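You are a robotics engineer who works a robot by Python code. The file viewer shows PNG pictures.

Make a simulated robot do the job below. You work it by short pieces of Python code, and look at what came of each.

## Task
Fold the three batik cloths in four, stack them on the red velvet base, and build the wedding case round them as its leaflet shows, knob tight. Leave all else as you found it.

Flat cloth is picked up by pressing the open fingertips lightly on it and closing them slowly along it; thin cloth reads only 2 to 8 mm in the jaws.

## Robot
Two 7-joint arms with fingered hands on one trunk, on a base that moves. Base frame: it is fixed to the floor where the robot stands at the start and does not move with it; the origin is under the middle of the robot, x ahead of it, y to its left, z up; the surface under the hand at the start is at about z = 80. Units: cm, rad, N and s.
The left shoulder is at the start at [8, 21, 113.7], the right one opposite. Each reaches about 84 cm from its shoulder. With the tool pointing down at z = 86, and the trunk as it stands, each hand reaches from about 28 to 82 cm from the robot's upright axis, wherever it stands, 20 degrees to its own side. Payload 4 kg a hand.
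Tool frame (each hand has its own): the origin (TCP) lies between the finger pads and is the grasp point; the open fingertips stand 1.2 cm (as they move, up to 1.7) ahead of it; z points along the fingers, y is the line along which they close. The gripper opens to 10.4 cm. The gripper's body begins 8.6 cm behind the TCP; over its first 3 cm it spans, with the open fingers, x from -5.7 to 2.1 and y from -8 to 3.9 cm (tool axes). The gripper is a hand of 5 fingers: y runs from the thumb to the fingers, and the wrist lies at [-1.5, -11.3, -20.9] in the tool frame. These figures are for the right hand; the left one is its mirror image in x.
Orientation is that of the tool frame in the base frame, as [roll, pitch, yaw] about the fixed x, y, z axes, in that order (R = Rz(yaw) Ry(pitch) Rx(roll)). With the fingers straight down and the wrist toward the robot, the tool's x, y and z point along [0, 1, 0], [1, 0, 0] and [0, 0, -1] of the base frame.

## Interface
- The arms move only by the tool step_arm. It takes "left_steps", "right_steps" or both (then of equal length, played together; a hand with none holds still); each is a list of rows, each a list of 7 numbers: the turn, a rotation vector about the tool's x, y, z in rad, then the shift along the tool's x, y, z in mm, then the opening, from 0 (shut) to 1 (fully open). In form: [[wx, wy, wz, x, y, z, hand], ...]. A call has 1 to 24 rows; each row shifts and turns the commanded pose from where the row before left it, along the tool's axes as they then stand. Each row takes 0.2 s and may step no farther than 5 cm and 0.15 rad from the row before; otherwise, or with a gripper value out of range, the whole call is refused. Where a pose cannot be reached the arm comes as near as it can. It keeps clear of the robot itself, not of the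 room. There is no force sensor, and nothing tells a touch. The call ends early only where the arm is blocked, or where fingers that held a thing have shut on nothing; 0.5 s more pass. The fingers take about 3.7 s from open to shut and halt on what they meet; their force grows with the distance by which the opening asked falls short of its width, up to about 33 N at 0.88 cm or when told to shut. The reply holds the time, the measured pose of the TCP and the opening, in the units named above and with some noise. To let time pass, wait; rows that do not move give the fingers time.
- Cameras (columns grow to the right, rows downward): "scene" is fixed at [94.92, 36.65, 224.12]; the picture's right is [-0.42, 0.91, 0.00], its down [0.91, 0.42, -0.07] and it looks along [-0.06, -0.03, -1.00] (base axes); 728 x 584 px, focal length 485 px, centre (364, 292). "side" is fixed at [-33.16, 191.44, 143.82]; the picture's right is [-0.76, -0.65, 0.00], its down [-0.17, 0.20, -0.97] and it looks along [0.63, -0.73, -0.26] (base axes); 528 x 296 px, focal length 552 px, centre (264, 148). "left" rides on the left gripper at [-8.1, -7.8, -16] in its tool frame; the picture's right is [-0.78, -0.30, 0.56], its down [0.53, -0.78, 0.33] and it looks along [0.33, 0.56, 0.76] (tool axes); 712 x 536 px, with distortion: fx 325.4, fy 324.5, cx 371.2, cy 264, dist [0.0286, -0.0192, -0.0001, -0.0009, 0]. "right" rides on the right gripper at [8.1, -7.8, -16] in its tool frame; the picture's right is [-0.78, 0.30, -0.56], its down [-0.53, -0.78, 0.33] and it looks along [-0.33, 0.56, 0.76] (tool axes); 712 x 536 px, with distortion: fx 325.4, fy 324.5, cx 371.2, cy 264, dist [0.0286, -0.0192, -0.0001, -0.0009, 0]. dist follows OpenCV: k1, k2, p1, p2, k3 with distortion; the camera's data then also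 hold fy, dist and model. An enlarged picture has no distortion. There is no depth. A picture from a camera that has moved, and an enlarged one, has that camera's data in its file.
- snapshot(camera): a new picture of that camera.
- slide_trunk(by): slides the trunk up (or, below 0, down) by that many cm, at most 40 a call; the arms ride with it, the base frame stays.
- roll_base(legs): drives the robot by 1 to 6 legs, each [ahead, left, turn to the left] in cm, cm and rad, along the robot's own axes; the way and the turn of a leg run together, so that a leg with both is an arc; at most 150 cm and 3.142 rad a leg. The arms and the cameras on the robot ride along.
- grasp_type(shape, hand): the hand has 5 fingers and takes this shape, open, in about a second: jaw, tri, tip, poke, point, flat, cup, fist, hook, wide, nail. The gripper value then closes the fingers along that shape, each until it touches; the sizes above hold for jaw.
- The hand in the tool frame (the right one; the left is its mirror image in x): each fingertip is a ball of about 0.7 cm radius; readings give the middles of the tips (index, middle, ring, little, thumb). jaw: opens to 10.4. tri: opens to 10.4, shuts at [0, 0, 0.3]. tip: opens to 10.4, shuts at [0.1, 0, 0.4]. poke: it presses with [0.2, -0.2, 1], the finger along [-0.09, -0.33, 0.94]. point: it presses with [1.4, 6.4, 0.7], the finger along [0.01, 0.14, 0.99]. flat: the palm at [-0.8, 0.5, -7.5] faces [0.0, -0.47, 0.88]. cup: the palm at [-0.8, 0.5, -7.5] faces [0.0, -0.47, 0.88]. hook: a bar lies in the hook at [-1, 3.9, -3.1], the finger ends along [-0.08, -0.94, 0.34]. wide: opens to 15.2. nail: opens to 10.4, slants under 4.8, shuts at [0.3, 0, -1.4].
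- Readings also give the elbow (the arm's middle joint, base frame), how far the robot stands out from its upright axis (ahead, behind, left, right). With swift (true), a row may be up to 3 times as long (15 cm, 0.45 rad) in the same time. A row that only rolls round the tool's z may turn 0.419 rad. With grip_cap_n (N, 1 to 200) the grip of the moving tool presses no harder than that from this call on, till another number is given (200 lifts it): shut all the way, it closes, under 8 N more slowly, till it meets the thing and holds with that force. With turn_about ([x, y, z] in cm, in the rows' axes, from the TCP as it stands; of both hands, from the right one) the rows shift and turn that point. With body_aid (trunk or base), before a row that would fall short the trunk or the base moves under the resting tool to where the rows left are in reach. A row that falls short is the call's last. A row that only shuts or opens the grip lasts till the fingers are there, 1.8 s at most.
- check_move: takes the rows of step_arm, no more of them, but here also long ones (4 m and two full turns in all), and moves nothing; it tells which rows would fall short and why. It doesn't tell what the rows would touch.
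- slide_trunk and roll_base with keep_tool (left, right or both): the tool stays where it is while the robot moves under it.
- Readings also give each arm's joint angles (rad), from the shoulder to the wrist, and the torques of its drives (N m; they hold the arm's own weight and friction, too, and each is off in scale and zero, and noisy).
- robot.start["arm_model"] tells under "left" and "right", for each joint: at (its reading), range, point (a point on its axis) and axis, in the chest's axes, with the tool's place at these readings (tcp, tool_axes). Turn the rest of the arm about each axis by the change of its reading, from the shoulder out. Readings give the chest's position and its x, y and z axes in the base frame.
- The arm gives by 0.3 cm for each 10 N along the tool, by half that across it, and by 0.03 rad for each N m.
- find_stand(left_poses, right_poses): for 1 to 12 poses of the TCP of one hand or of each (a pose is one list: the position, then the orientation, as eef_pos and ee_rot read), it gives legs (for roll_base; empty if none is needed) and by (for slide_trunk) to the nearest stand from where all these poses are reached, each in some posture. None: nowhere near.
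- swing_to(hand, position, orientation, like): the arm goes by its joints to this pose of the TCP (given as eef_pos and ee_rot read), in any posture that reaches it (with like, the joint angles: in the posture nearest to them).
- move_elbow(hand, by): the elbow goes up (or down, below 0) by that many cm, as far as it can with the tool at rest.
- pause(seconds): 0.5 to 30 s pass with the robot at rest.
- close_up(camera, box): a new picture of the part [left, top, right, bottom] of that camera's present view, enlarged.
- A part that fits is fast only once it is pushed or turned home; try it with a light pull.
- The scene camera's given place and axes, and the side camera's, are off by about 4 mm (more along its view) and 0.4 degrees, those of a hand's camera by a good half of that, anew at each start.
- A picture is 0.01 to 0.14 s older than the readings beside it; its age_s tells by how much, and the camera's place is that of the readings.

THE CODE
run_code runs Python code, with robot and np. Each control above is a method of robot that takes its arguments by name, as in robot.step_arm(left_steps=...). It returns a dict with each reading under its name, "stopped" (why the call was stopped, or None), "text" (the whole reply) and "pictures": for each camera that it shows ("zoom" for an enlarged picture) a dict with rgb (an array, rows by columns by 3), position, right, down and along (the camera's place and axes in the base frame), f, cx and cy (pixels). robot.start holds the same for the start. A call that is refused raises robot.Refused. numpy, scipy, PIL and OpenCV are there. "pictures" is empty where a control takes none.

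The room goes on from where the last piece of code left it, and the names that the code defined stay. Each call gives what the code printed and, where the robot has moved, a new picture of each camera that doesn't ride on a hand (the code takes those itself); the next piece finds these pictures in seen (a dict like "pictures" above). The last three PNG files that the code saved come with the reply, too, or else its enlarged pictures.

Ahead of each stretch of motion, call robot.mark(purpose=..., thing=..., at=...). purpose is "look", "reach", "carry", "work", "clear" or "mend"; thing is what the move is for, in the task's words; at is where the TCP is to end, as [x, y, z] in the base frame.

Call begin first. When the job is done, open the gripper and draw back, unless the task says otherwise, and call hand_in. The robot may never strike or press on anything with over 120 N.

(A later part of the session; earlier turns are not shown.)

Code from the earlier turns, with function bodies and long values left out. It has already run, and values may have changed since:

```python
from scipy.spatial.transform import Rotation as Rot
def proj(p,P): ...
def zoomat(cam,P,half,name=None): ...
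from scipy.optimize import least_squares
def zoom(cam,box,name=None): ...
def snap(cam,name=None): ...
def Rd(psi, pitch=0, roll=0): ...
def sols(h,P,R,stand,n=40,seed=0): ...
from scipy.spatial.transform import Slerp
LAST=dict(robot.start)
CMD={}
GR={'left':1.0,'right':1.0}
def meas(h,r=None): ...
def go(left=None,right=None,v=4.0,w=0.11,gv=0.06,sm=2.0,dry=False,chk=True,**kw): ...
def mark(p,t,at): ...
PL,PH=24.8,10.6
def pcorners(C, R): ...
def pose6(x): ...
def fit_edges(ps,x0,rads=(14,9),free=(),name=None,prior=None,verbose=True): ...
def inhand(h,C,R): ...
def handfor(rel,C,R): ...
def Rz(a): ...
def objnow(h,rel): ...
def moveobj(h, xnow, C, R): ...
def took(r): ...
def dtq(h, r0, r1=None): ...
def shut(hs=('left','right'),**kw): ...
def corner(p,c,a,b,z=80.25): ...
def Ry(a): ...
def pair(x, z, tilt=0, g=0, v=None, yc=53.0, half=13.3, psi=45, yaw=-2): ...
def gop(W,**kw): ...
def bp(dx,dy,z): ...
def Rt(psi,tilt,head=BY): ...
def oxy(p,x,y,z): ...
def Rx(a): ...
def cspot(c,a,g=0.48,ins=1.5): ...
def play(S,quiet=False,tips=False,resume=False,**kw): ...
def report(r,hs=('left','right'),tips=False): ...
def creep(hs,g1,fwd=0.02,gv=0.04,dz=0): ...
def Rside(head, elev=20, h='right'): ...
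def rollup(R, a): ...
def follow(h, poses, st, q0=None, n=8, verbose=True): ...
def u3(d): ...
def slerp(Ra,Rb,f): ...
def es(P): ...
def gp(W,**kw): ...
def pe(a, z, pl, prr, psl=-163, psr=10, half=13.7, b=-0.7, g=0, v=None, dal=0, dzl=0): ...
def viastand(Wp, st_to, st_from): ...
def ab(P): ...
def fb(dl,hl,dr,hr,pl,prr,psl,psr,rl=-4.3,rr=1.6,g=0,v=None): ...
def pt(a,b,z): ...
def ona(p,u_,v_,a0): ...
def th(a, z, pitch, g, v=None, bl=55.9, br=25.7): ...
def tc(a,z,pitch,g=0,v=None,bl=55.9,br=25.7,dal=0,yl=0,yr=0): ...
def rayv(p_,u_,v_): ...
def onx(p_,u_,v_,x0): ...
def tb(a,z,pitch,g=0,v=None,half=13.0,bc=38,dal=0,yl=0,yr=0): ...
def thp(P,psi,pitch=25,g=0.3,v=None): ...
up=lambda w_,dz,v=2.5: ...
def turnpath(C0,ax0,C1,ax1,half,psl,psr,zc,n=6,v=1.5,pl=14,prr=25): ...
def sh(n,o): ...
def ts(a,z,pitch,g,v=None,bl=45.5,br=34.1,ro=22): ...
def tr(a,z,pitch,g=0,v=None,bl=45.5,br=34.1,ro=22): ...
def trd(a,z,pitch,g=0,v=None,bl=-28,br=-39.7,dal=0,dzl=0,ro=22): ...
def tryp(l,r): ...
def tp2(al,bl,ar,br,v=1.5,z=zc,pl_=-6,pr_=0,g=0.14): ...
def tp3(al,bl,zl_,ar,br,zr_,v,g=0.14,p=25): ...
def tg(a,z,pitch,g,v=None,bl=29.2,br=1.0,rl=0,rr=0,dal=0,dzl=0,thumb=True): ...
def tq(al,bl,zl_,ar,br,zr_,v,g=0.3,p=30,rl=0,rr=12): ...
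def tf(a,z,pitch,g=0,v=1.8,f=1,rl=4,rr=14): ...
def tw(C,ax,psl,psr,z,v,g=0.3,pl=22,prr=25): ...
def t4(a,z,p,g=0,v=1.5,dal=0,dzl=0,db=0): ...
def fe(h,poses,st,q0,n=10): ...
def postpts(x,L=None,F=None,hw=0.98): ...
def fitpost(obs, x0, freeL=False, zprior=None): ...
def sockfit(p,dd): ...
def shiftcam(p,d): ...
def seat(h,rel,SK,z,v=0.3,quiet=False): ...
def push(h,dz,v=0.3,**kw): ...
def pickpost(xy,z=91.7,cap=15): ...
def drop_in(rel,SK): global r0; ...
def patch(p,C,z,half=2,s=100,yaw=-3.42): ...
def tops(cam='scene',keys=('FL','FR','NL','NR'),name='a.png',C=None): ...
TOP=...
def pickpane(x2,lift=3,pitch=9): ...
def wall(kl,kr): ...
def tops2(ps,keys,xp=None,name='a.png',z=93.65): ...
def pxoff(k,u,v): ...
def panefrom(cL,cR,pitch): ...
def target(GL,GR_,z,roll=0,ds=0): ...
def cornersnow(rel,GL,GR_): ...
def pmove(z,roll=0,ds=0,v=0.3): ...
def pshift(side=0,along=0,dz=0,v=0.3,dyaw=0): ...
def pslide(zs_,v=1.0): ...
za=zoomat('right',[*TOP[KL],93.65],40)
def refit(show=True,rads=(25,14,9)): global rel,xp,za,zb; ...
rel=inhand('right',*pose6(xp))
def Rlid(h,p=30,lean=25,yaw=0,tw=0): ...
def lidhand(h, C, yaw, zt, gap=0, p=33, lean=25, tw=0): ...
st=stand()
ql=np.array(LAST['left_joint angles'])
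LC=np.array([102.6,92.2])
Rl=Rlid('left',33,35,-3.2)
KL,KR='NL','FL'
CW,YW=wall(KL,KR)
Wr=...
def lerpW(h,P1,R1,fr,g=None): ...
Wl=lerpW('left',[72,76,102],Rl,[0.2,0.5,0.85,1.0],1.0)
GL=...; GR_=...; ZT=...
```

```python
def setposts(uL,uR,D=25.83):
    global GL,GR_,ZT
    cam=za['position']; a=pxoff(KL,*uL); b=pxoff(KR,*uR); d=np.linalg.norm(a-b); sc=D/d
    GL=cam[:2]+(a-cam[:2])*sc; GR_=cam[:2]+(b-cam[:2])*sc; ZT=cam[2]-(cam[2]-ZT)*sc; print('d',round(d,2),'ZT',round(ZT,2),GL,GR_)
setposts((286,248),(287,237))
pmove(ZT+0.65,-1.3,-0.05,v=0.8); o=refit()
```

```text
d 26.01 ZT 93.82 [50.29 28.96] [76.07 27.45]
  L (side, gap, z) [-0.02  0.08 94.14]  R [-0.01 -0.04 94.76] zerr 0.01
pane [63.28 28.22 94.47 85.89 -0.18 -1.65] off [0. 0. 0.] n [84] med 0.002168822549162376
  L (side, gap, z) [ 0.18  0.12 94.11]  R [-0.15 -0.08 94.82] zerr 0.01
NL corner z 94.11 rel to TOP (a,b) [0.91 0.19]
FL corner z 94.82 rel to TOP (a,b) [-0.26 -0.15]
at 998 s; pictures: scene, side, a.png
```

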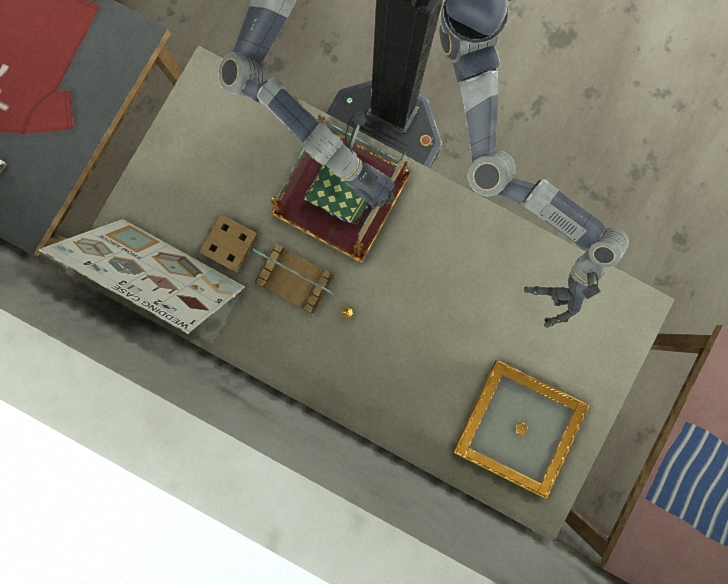

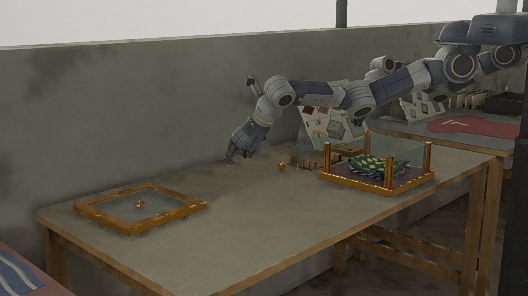

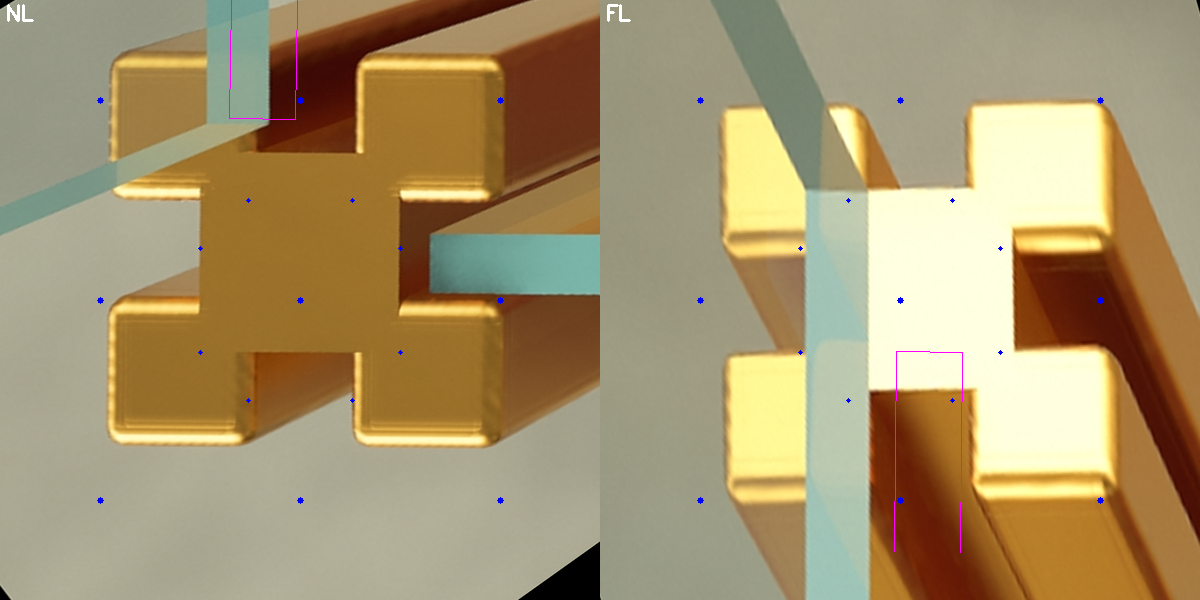

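```python
setposts((301,252),(313,289))
pmove(ZT+0.55,-1.65,-0.02); o=refit(show=False,rads=(14,9))
if abs(o[0,0])>0.06: pshift(side=-o[0,0]); o=refit(show=False,rads=(14,9))
if abs(o[0,0])<=0.08 and o[0,1]>0.03:
    r0=dict(LAST); pshift(dz=-(o[0,2]-ZT+0.3))
o=refit()
```

```text
d 25.77 ZT 93.77 [50.23 28.98] [76.01 27.42]
  L (side, gap, z) [ 0.05 -0.02 93.98]  R [ 0.    0.06 94.64] zerr 0.00
pane [63.08 28.23 94.32 86.32 -0.18 -1.64] off [0. 0. 0.] n [83] med 0.0019968200428974042
  L (side, gap, z) [ 0.07 -0.02 93.97]  R [-0.02  0.06 94.68] zerr 0.00
  L (side, gap, z) [-0.01 -0.   93.97]  R [-0.1   0.04 94.68] zerr 0.00
pane [62.86 28.18 94.33 87.16 -0.51 -0.74] off [0. 0. 0.] n [81] med 0.0022865502963003333
  L (side, gap, z) [-0.18 -0.24 94.17]  R [ 0.1   0.27 94.49] zerr 0.00
pane [62.86 28.18 94.32 87.17 -0.5  -0.74] off [0. 0. 0.] n [82] med 0.0023179428023754837
  L (side, gap, z) [-0.17 -0.24 94.16]  R [ 0.1   0.27 94.48] zerr 0.00
NL corner z 94.16 rel to TOP (a,b) [ 0.49 -0.15]
FL corner z 94.48 rel to TOP (a,b) [-0.67  0.06]
at 1000 s; pictures: scene, side, a.png
```

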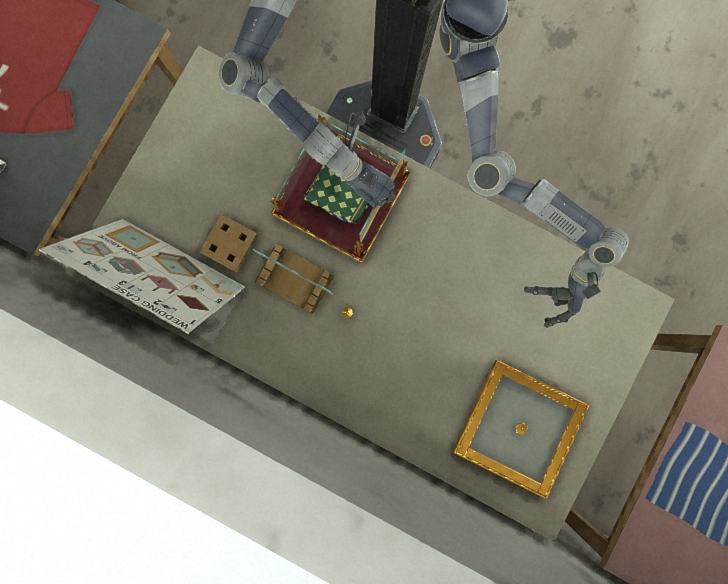

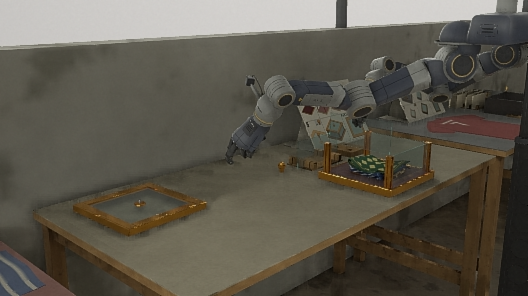

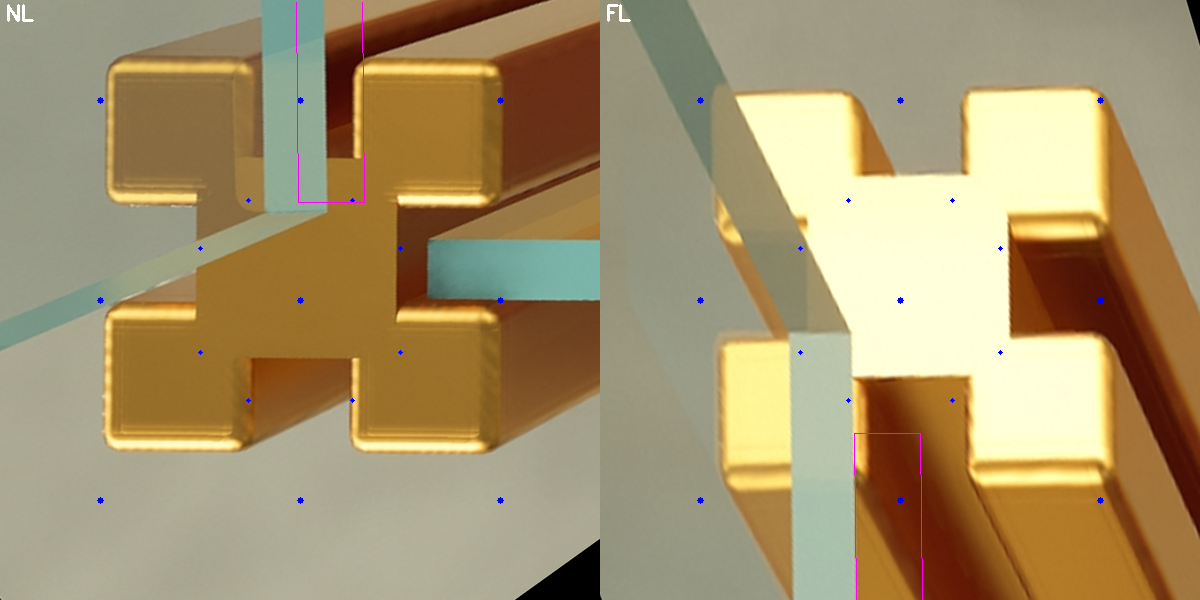

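```python
setposts((297,258),(308,276))
def pdive(zL,roll=-1.5,ds=-0.1):
    xn=objnow('right',rel); dzc=PL/2*np.sin(np.radians(-roll))
    W=[moveobj('right',xn,*target(GL,GR_,z+dzc,roll,ds))+(None,0.3) for z in(ZT+0.22,zL)]
    go(right=W,sm=0,chk=False,quiet=True); return cornersnow(rel,GL,GR_)
r0=dict(LAST); pdive(ZT-0.3); o=refit()
```

```text
d 25.86 ZT 93.8 [50.21 28.97] [76.  27.4]
  L (side, gap, z) [-0.07  0.11 93.49]  R [-0.02 -0.07 94.15] zerr -0.00
pane [63.04 28.24 93.83 83.81 -0.43 -0.16] off [0. 0. 0.] n [89] med 0.0026340025974981866
  L (side, gap, z) [ 0.64 -0.04 93.79]  R [-0.54  0.1  93.86] zerr -0.00
NL corner z 93.79 rel to TOP (a,b) [0.68 0.64]
FL corner z 93.86 rel to TOP (a,b) [-0.51 -0.59]
at 1001 s; pictures: scene, side, a.png
```

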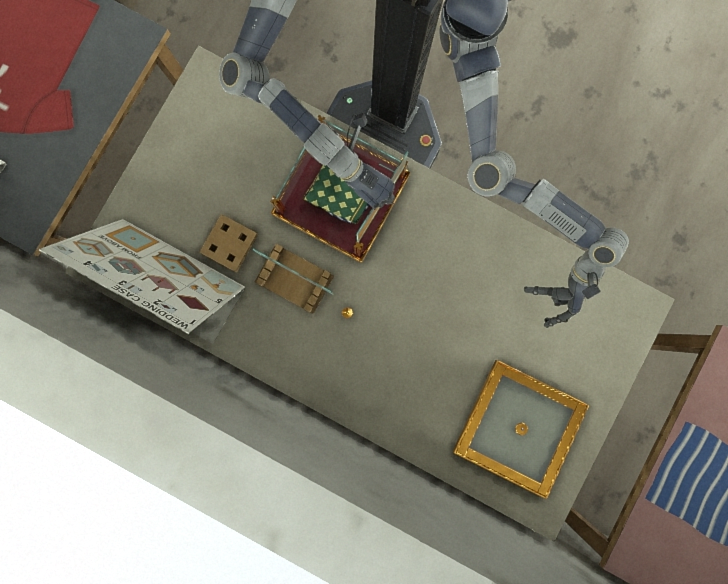

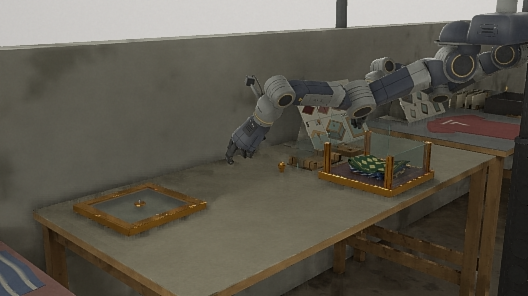

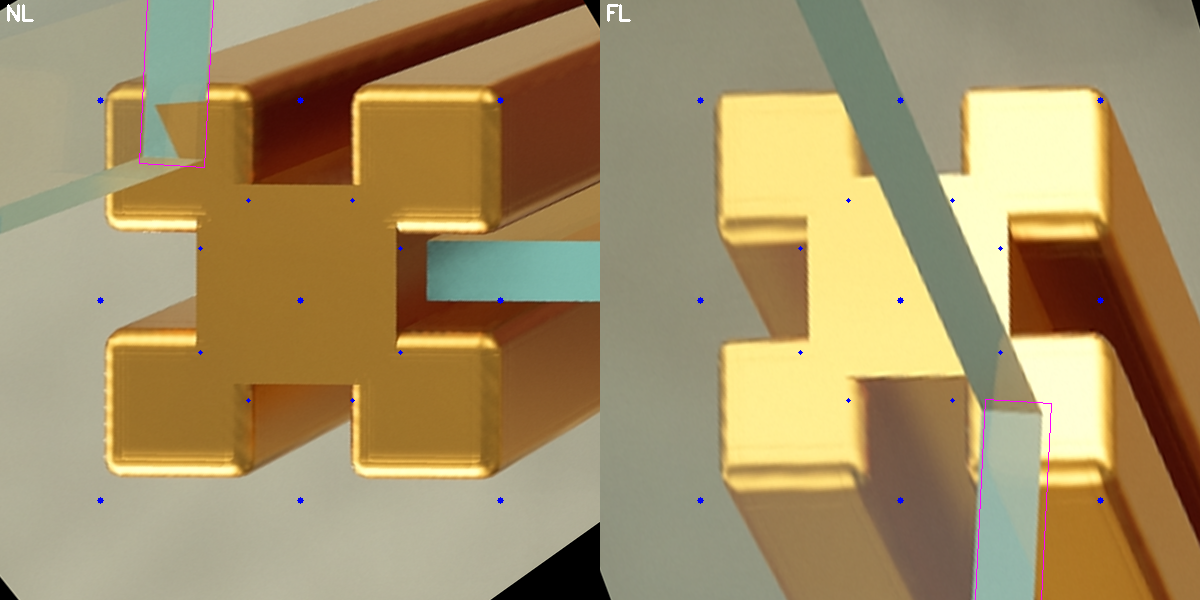

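```python
print(LAST['right_fingertips'])
P,R=CMD['right']; xn=objnow('right',rel)
P1,R1=moveobj('right',xn,*target(GL,GR_,ZT+0.55,-1.0,-0.05))
go(right=[(P+[0,0,0.5],R,None,0.3),(P1,R1,None,0.3)],sm=0,chk=False,quiet=True,grip_cap_n=200)
print(LAST['right_fingertips']); o=refit()
```

```text
[[1.0, 0.46, 0.44], [-0.8, 0.46, 0.43], [-2.48, -0.4, -6.46], [-3.74, -0.61, -7.09], [-0.06, -0.72, 0.16]]
[[1.0, 0.46, 0.44], [-0.9, 0.44, 0.41], [-2.48, -0.4, -6.46], [-3.74, -0.61, -7.09], [0.04, -0.72, 0.25]]
pane [63.39 28.12 94.39 84.43  0.83 -2.86] off [0. 0. 0.] n [90] med 0.002829607990106404
  L (side, gap, z) [ 0.4   0.33 93.77]  R [-0.49 -0.25 95.01] zerr 0.04
NL corner z 93.77 rel to TOP (a,b) [1.04 0.4 ]
FL corner z 95.01 rel to TOP (a,b) [-0.16 -0.54]
at 1002 s; pictures: scene, side, a.png
```

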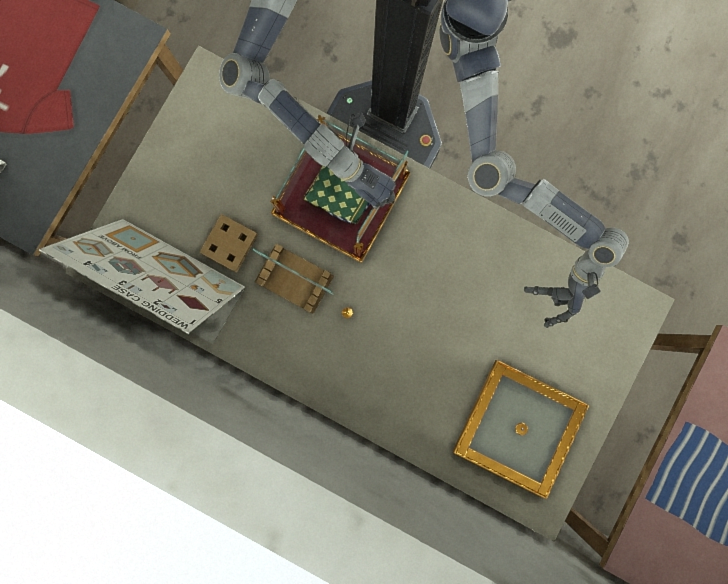

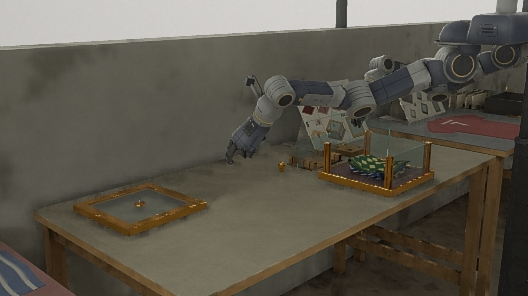

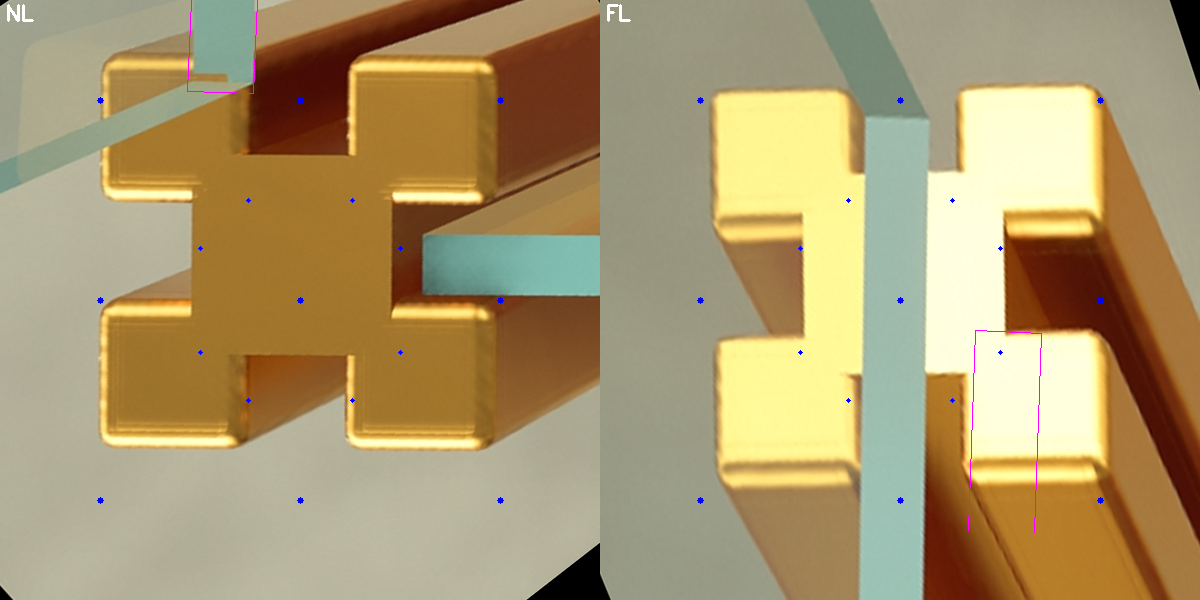

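```python
setposts((292,255),(304,273))
P,R=CMD['right']; xn=objnow('right',rel)
P1,R1=moveobj('right',xn,*target(GL,GR_,ZT+0.8,-1.8,-0.05))
go(right=[(P+[0,0,0.35],R,None,0.3),(P1,R1,None,0.3)],sm=0,chk=False,quiet=True)
print(LAST['right_fingertips']); o=refit(show=False,rads=(14,9))
took(robot.pause(seconds=1)); print(LAST['right_fingertips']); o=refit(show=False,rads=(14,9))
```

```text
d 25.86 ZT 93.82 [50.23 28.99] [76.01 27.42]
[[1.0, 0.46, 0.44], [-0.9, 0.44, 0.41], [-2.48, -0.4, -6.46], [-3.74, -0.61, -7.09], [0.04, -0.72, 0.25]]
pane [63.17 28.16 94.66 86.71  0.06 -1.87] off [0. 0. 0.] n [88] med 0.0022621930384396005
  L (side, gap, z) [-0.09  0.07 94.26]  R [-0.   -0.03 95.07] zerr 0.08
[[1.0, 0.46, 0.44], [-0.9, 0.44, 0.41], [-2.48, -0.4, -6.46], [-3.74, -0.61, -7.09], [0.04, -0.72, 0.25]]
pane [63.17 28.15 94.65 86.69  0.08 -1.89] off [0. 0. 0.] n [88] med 0.00229644869293789
  L (side, gap, z) [-0.09  0.07 94.24]  R [-0.02 -0.03 95.06] zerr 0.06
at 1004 s; pictures: scene, side, 1775_zoom.png, 1777_zoom.png
```

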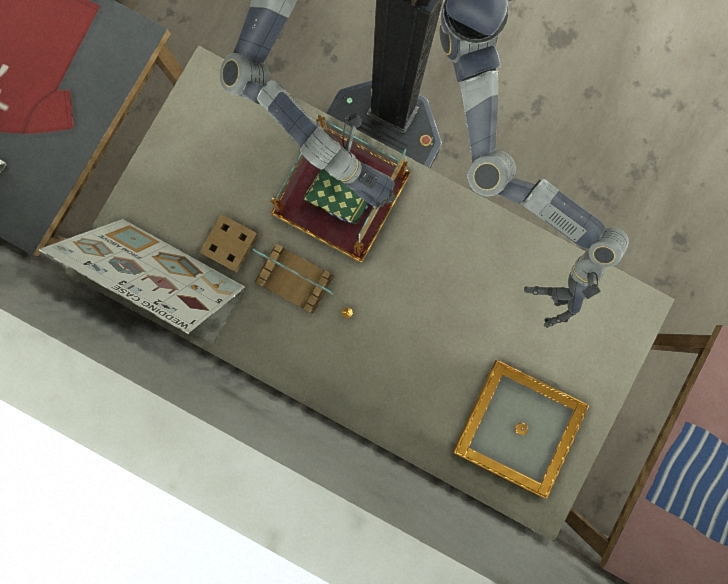

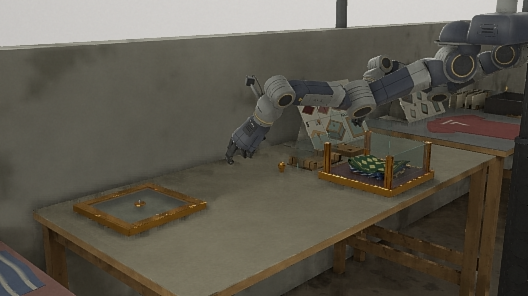

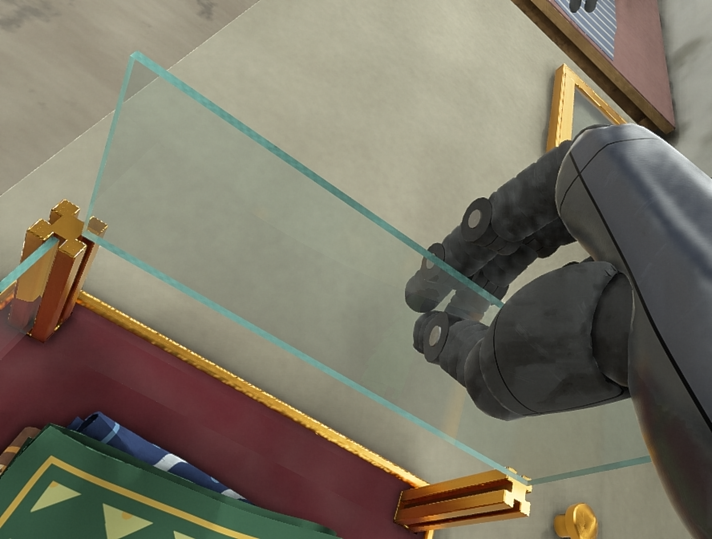

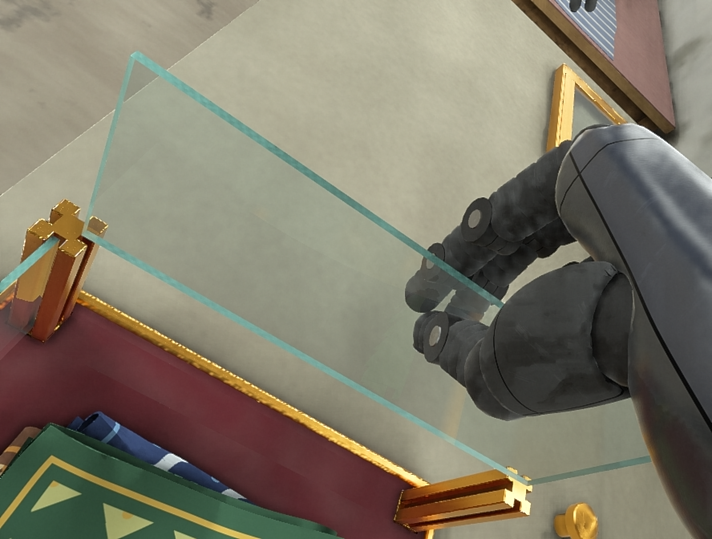

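```python
r0=dict(LAST); pshift(side=0.06,along=-0.05,dz=-0.75); o=refit(rads=(14,9))
```

```text
L (side, gap, z) [-0.03  0.1  93.4 ]  R [ 0.05 -0.06 94.22] zerr -0.03
pane [63.21 28.21 93.8  86.72  0.04 -1.81] off [0. 0. 0.] n [88] med 0.0018182082888017512
  L (side, gap, z) [-0.03  0.11 93.41]  R [ 0.05 -0.06 94.19] zerr -0.03
NL corner z 93.41 rel to TOP (a,b) [ 0.84 -0.  ]
FL corner z 94.19 rel to TOP (a,b) [-0.33  0.02]
at 1005 s; pictures: scene, side, a.png
```

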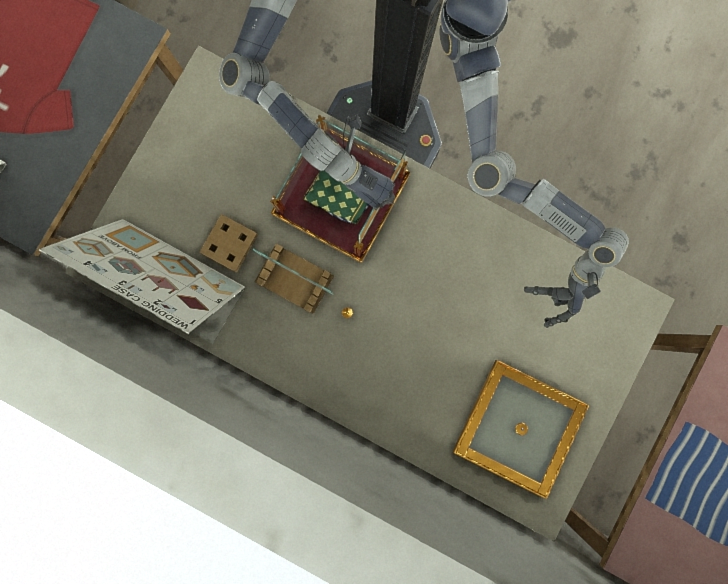

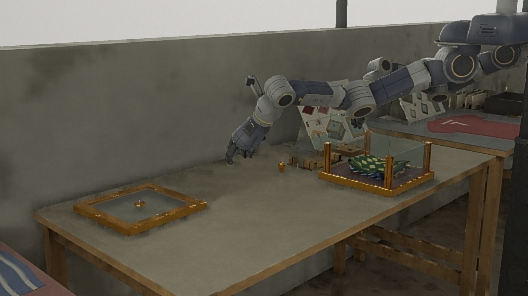

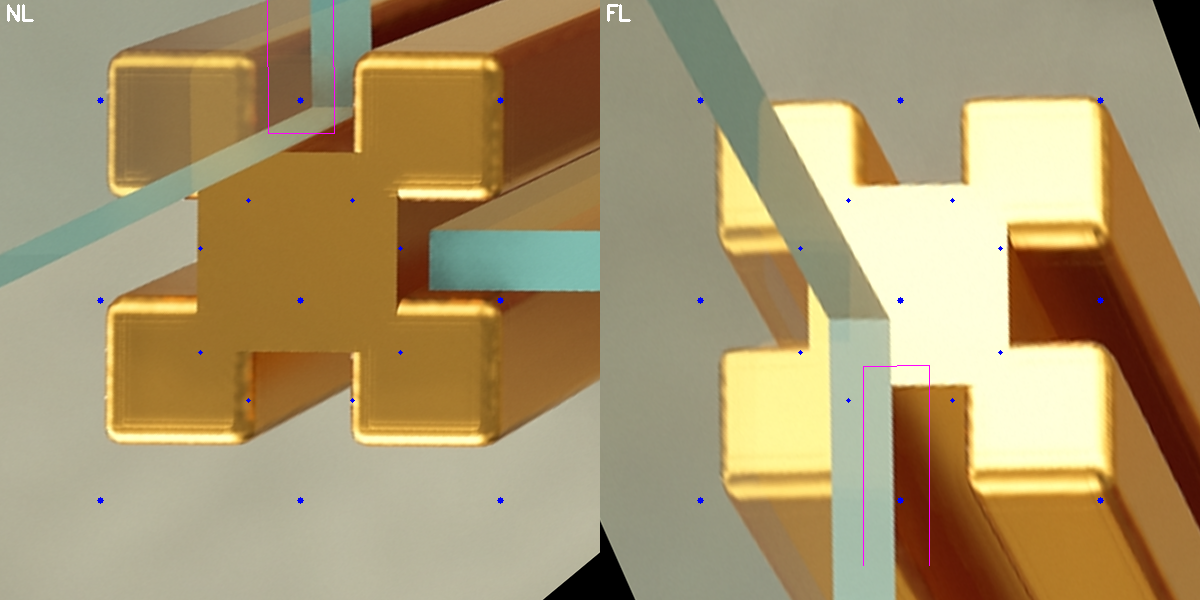

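```python
setposts((298,252),(309,285))
o=pshift(along=0.2,side=-0.06,dz=-0.1); o=refit(show=False,rads=(14,9))
if abs(o[1,0])<0.09 and o[1,1]>0.02:
    r0=dict(LAST); pshift(dz=-0.6); print(dtq('right',r0))
o=refit(rads=(14,9))
```

```text
d 25.79 ZT 93.79 [50.23 28.99] [76.01 27.43]
  L (side, gap, z) [-0.09 -0.07 93.3 ]  R [-0.01  0.11 94.08] zerr -0.04
pane [63.07 28.19 93.66 87.04 -0.38 -1.95] off [0. 0. 0.] n [89] med 0.002003257812733249
  L (side, gap, z) [-0.13 -0.03 93.24]  R [ 0.09  0.08 94.09] zerr -0.04
  L (side, gap, z) [-0.17 -0.08 92.67]  R [ 0.04  0.12 93.52] zerr -0.01
[ 0.39  0.74 -0.16]
pane [62.92 28.17 93.11 86.87 -0.52 -1.18] off [0. 0. 0.] n [85] med 0.0018462244046551467
  L (side, gap, z) [-0.12 -0.19 92.85]  R [ 0.02  0.22 93.36] zerr -0.01
NL corner z 92.85 rel to TOP (a,b) [ 0.55 -0.09]
FL corner z 93.36 rel to TOP (a,b) [-0.61 -0.  ]
at 1006 s; pictures: scene, side, a.png
```

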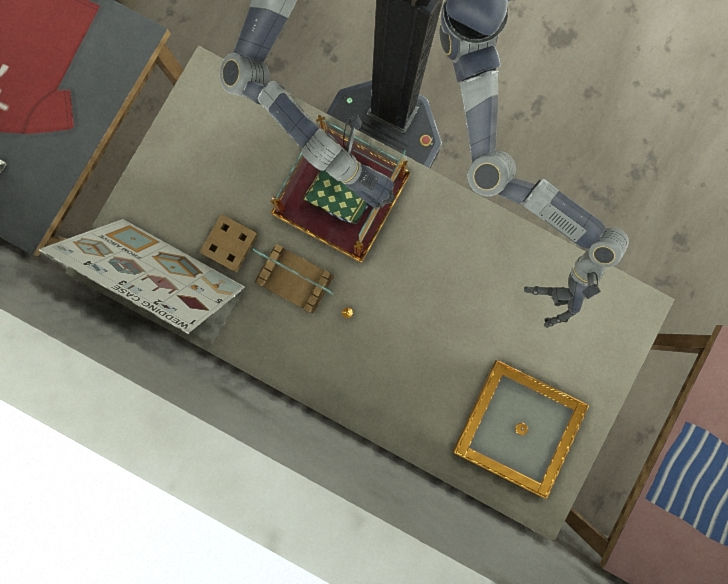

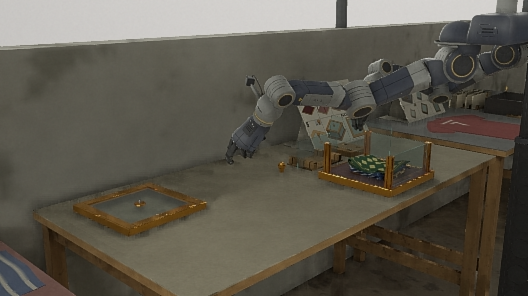

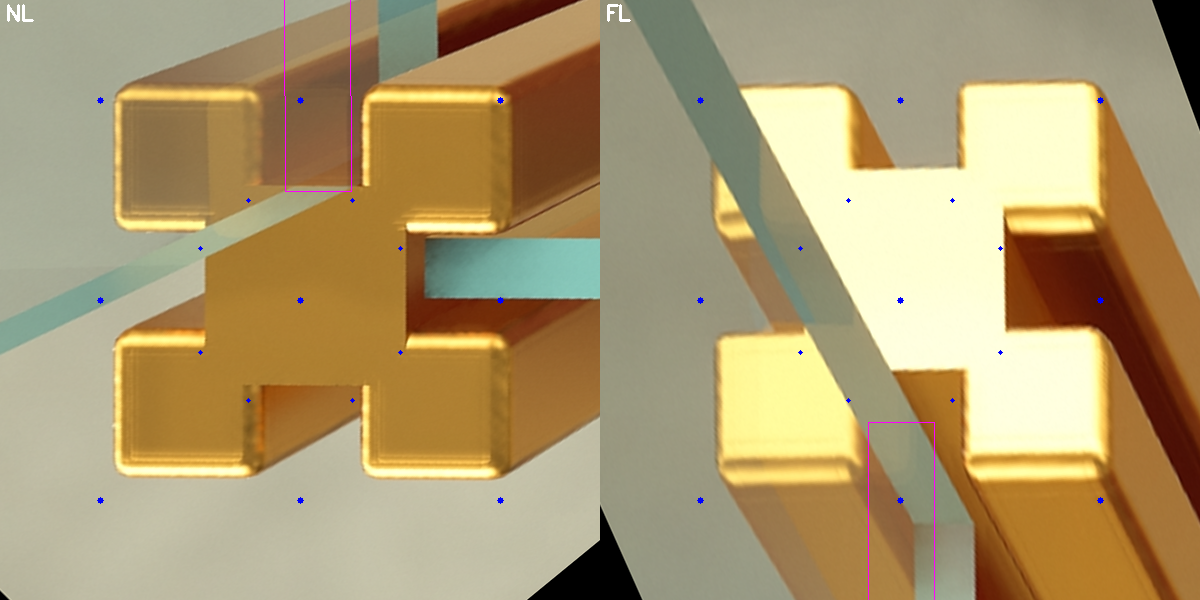

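```python
pslide([(92.3,0.3),(88,1.0)])
if abs(meas('right')[0][2]-CMD['right'][0][2])<0.3:
    pslide([(83.6,1.0),(82.65,0.4)])
snap('right'); zoom('right',[110,130,510,470],'f.png'); za=zoomat('right',[*TOP[KL],93.65],50); tops2([za],[KL],None,z=ZT)
```

```text
L (side, gap, z) [-0.04  0.06 87.91]  R [ 0.05 -0.03 88.01] zerr -0.05
  F [-1.1 -1.   1. ]
  L (side, gap, z) [ 0.07 -0.02 82.77]  R [-0.03  0.05 82.78] zerr 0.08
  F [-1.1 -0.  -1.3]
at 1010 s; pictures: scene, side, f.png, a.png
```

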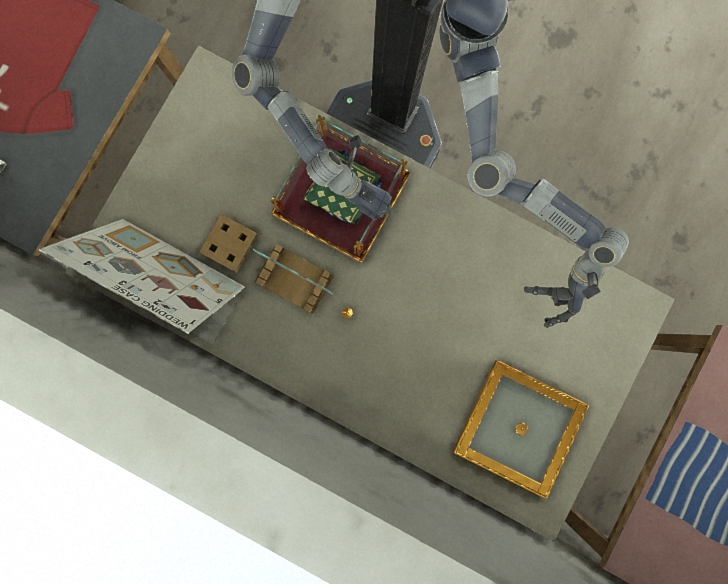

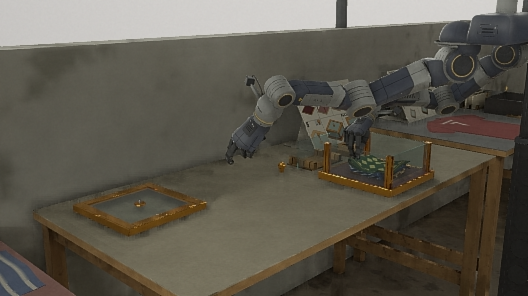

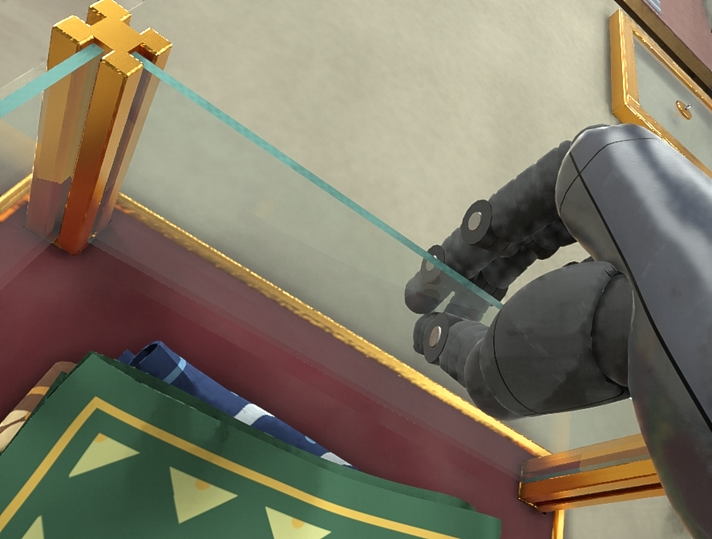

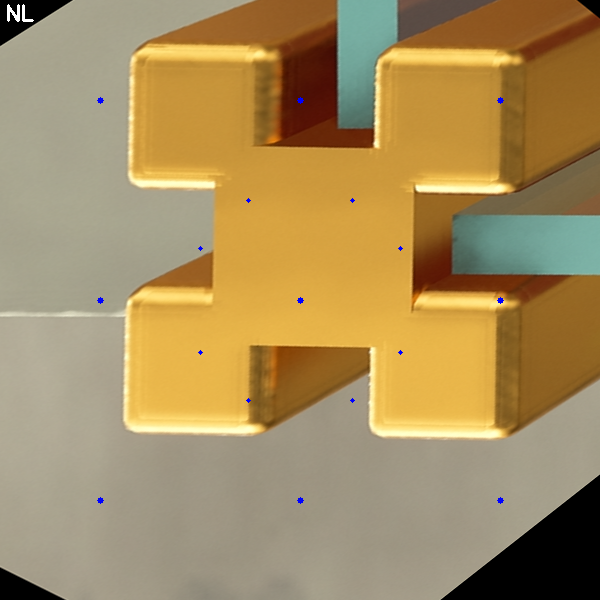

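```python
P,R=CMD['right']; mark('clear','glass pane',list(P+[0,0,7]))
go(right=[(P+[0,0,0.15],R,0.24)],sm=0,gv=0.1,chk=False,quiet=True)
mark('reach','glass pane',[89.2,13.65,96.3])
go(right=[(P+[0,0,4],R,0.26,1.5),(P+[0.5,-0.3,8.5],R,0.3,3),(np.array([78,19,100]),Rd(35,9),0.3),(np.array([89.2,13.65,96.3]),Rd(-3.5,9),0.3,2.5)],sm=1.5,w=0.12)
x2=fit_edges([zoom('right',[110,130,510,470])],np.array([89.55,13.65,80.9,-3.5,0,0]),name='f.png',prior=np.array([1,1,0.3,5,2,0.3]),rads=(25,14,9))
print(LAST['right_fingertips']); tops()
```

```text
r t1016 [89.19 13.68 96.31] ypr [-3.5  -8.8   0.12] err [-0.01  0.03  0.01] w 3.04 q [-0.2  1.2 -1.1  0.8  0.3 -1.1  1. ]
pane [89.48 14.02 81.09 -3.79  0.06  0.14] off [0. 0. 0.] n [45] med 0.0019199736694065033
[[0.86, 2.3, 0.47], [-0.91, 2.29, 0.42], [-2.54, -0.89, -5.42], [-3.59, -0.81, -6.19], [-0.05, -2.25, 0.29]]
at 1016 s; pictures: scene, side, f.png, a.png
```

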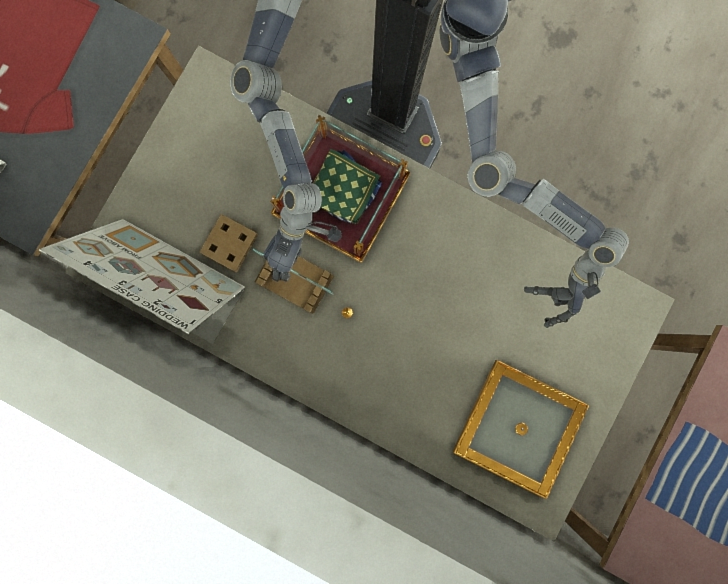

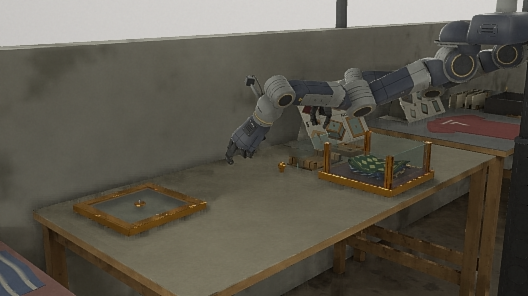

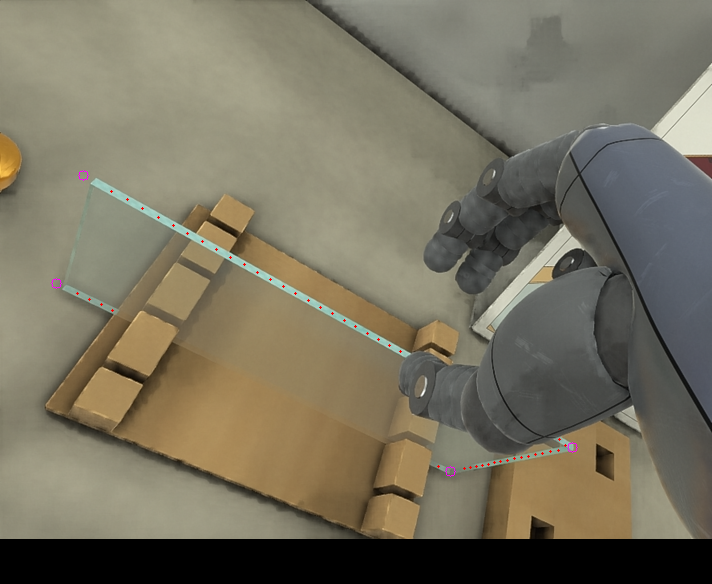

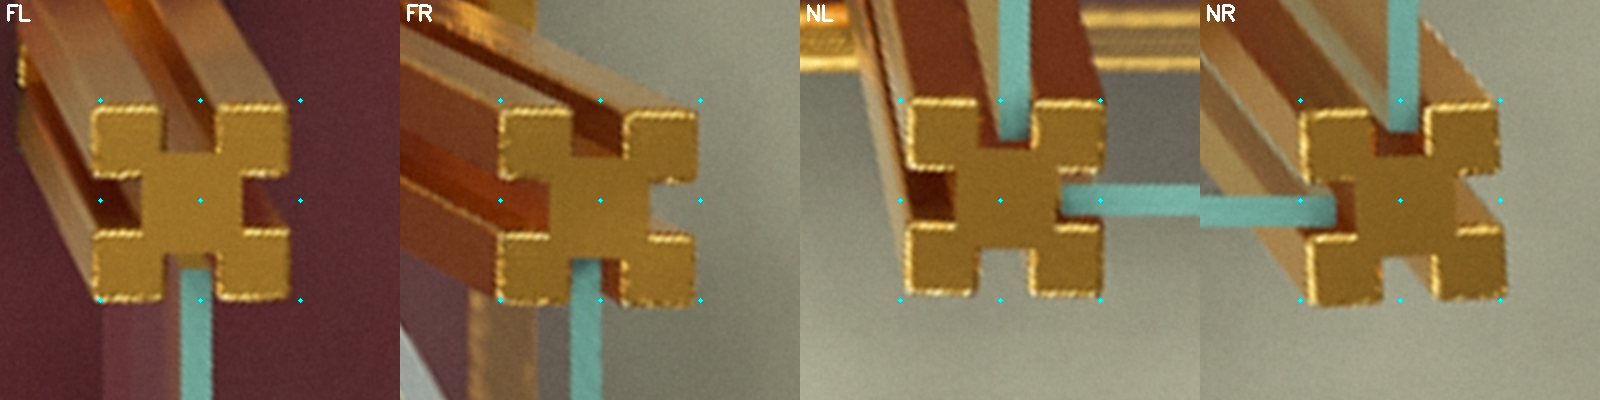

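```python
pz=zoom('right',[110,130,510,470])
obs={'TL':(93,181),'BL':(63,287),'BR':(451,471),'TR':(572,447)}
s=least_squares(lambda x:np.r_[np.concatenate([proj(pz,pcorners(*pose6(x))[k])-obs[k] for k in obs]),x[4:]*1.0],x2[:6]); print(s.x,np.abs(s.fun).max())
x2=fit_edges([pz],s.x,name='f.png',prior=np.array([1,1,0.5,5,2,0.5]),rads=(9,6))
```

```text
[89.56 13.71 80.81 -3.67  0.27  0.21] 0.46520309681045546
pane [89.5  13.95 81.04 -3.72  0.1   0.3 ] off [0. 0. 0.] n [44] med 0.0022275936873190367
at 1016 s; pictures: f.png
```

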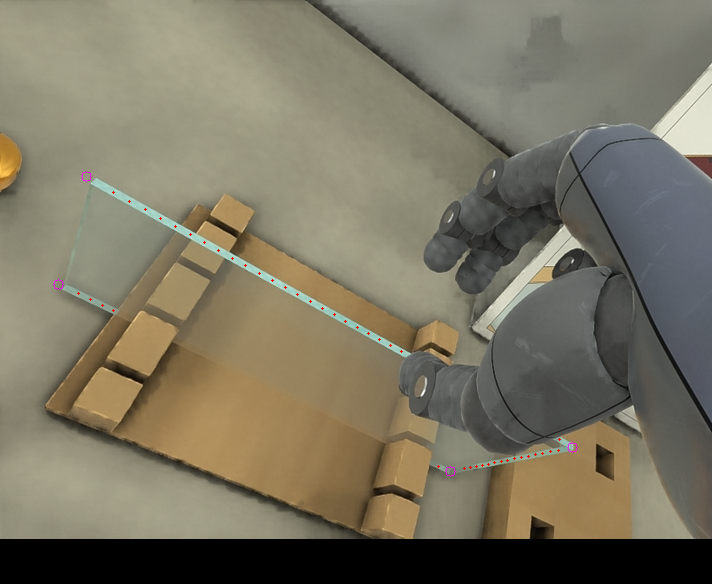

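```python
x2=s.x.copy(); pickpane(x2,5.5)
xp=fit_edges([zoom('right',[110,130,510,470])],np.r_[x2[:2],x2[2]+5.5,x2[3],0,0],name='f.png',rads=(25,14,9))
rel=inhand('right',*pose6(xp)); print(rel[0])
```

```text
r t1019 [89.58 13.67 89.39] ypr [-3.5  -8.8   0.12] err [-0.03 -0.04  0.07] w 2.24 q [-0.2  1.1 -1.1  0.6  0.2 -0.9  1. ]
   tips [0.94, 1.82, 0.43] [-0.9, 1.81, 0.42] [-0.03, -1.74, 0.35]
r t1021 [89.57 13.66 89.32] ypr [-3.5  -8.8   0.12] err [-0.04 -0.05 -0.  ] w 0.04 q [-0.2  1.1 -1.1  0.6  0.2 -0.9  1. ]
   tips [0.92, 0.42, 0.38] [-0.84, 0.55, 0.25] [-0.02, -0.63, 0.2]
r t1023 [89.55 13.63 94.85] ypr [-3.88 -8.8   0.  ] err [-0.06 -0.08  0.03] w 0.0 q [-0.2  1.2 -1.1  0.7  0.3 -1.   1. ]
   tips [0.92, 0.42, 0.38] [-0.84, 0.55, 0.25] [-0.02, -0.63, 0.2]
pane [89.5  13.54 86.36 -3.11  0.46 -0.84] off [0. 0. 0.] n [86] med 0.002715342076251189
[-0.09 -1.34  8.38]
at 1023 s; pictures: scene, side, f.png
```

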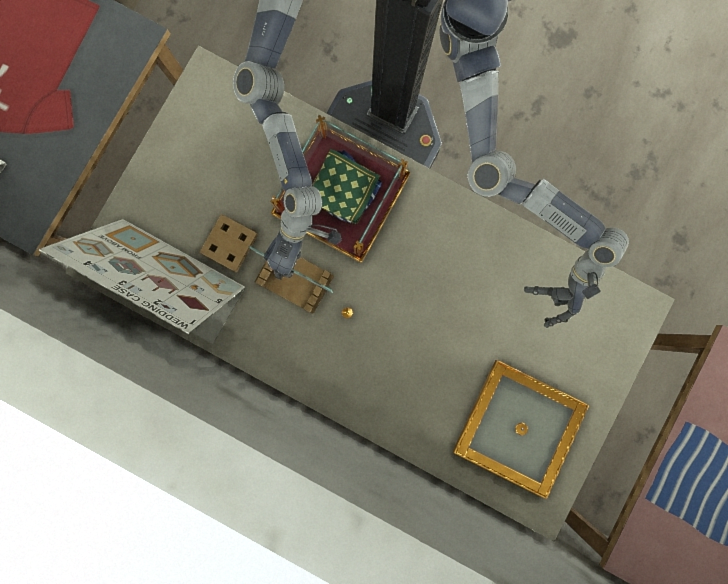

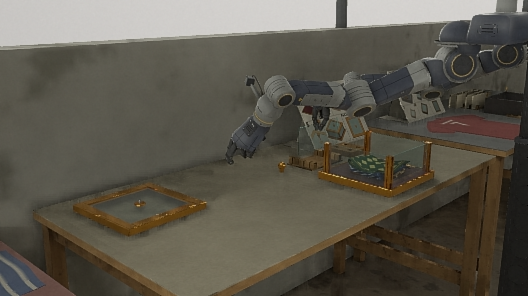

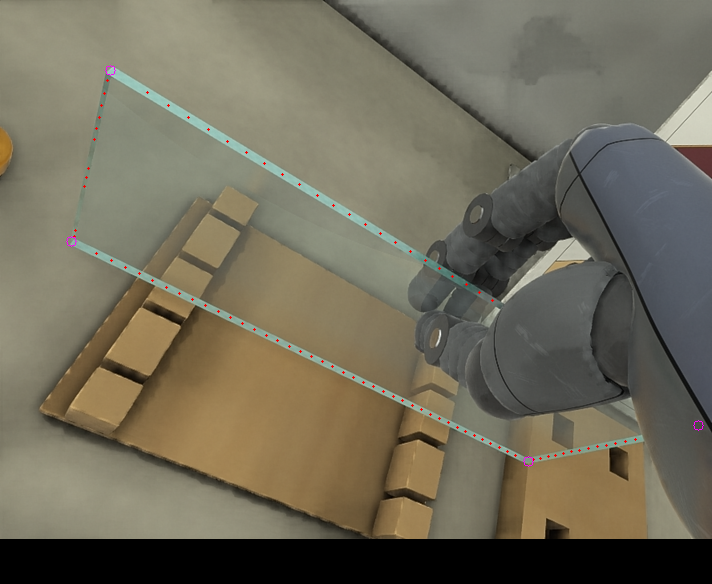

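```python
KL,KR='FL','FR'; CW,YW=wall(KL,KR)
Wr=[handfor(rel,[86,14,94.5],Rz(YW))+(None,3),handfor(rel,[80,14.3,96.5],Rz(YW))+(None,3),handfor(rel,[*CW,95.3],Rz(YW)@Rx(-1.5))+(None,2)]
mark('carry','glass pane',list(Wr[-1][0]))
go(right=Wr,grip_cap_n=200,tips=True)
ZT=93.8; GL=TOP[KL].copy(); GR_=TOP[KR].copy(); o=refit(show=2)
```

```text
r t1025 [ 75.03  14.59 103.9 ] ypr [-4.28 -9.09 -0.41] err [-0.07 -0.05  0.12] w 0.0 q [-0.   1.1 -1.1  1.5  0.2 -1.7  1.1]
   tips [0.92, 0.42, 0.38] [-0.82, 0.47, 0.31] [-0.02, -0.63, 0.2]
pane [74.85 14.53 95.46 -3.92  1.17 -0.37] off [0. 0. 0.] n [83] med 0.0035952680683119876
  L (side, gap, z) [-0.17  0.07 95.38]  R [-0.37  0.19 95.54] zerr 0.12
FL corner z 95.38 rel to TOP (a,b) [-0.17 -0.57]
FR corner z 95.54 rel to TOP (a,b) [-0.37  0.69]
at 1025 s; pictures: scene, side, f.png, a.png
```

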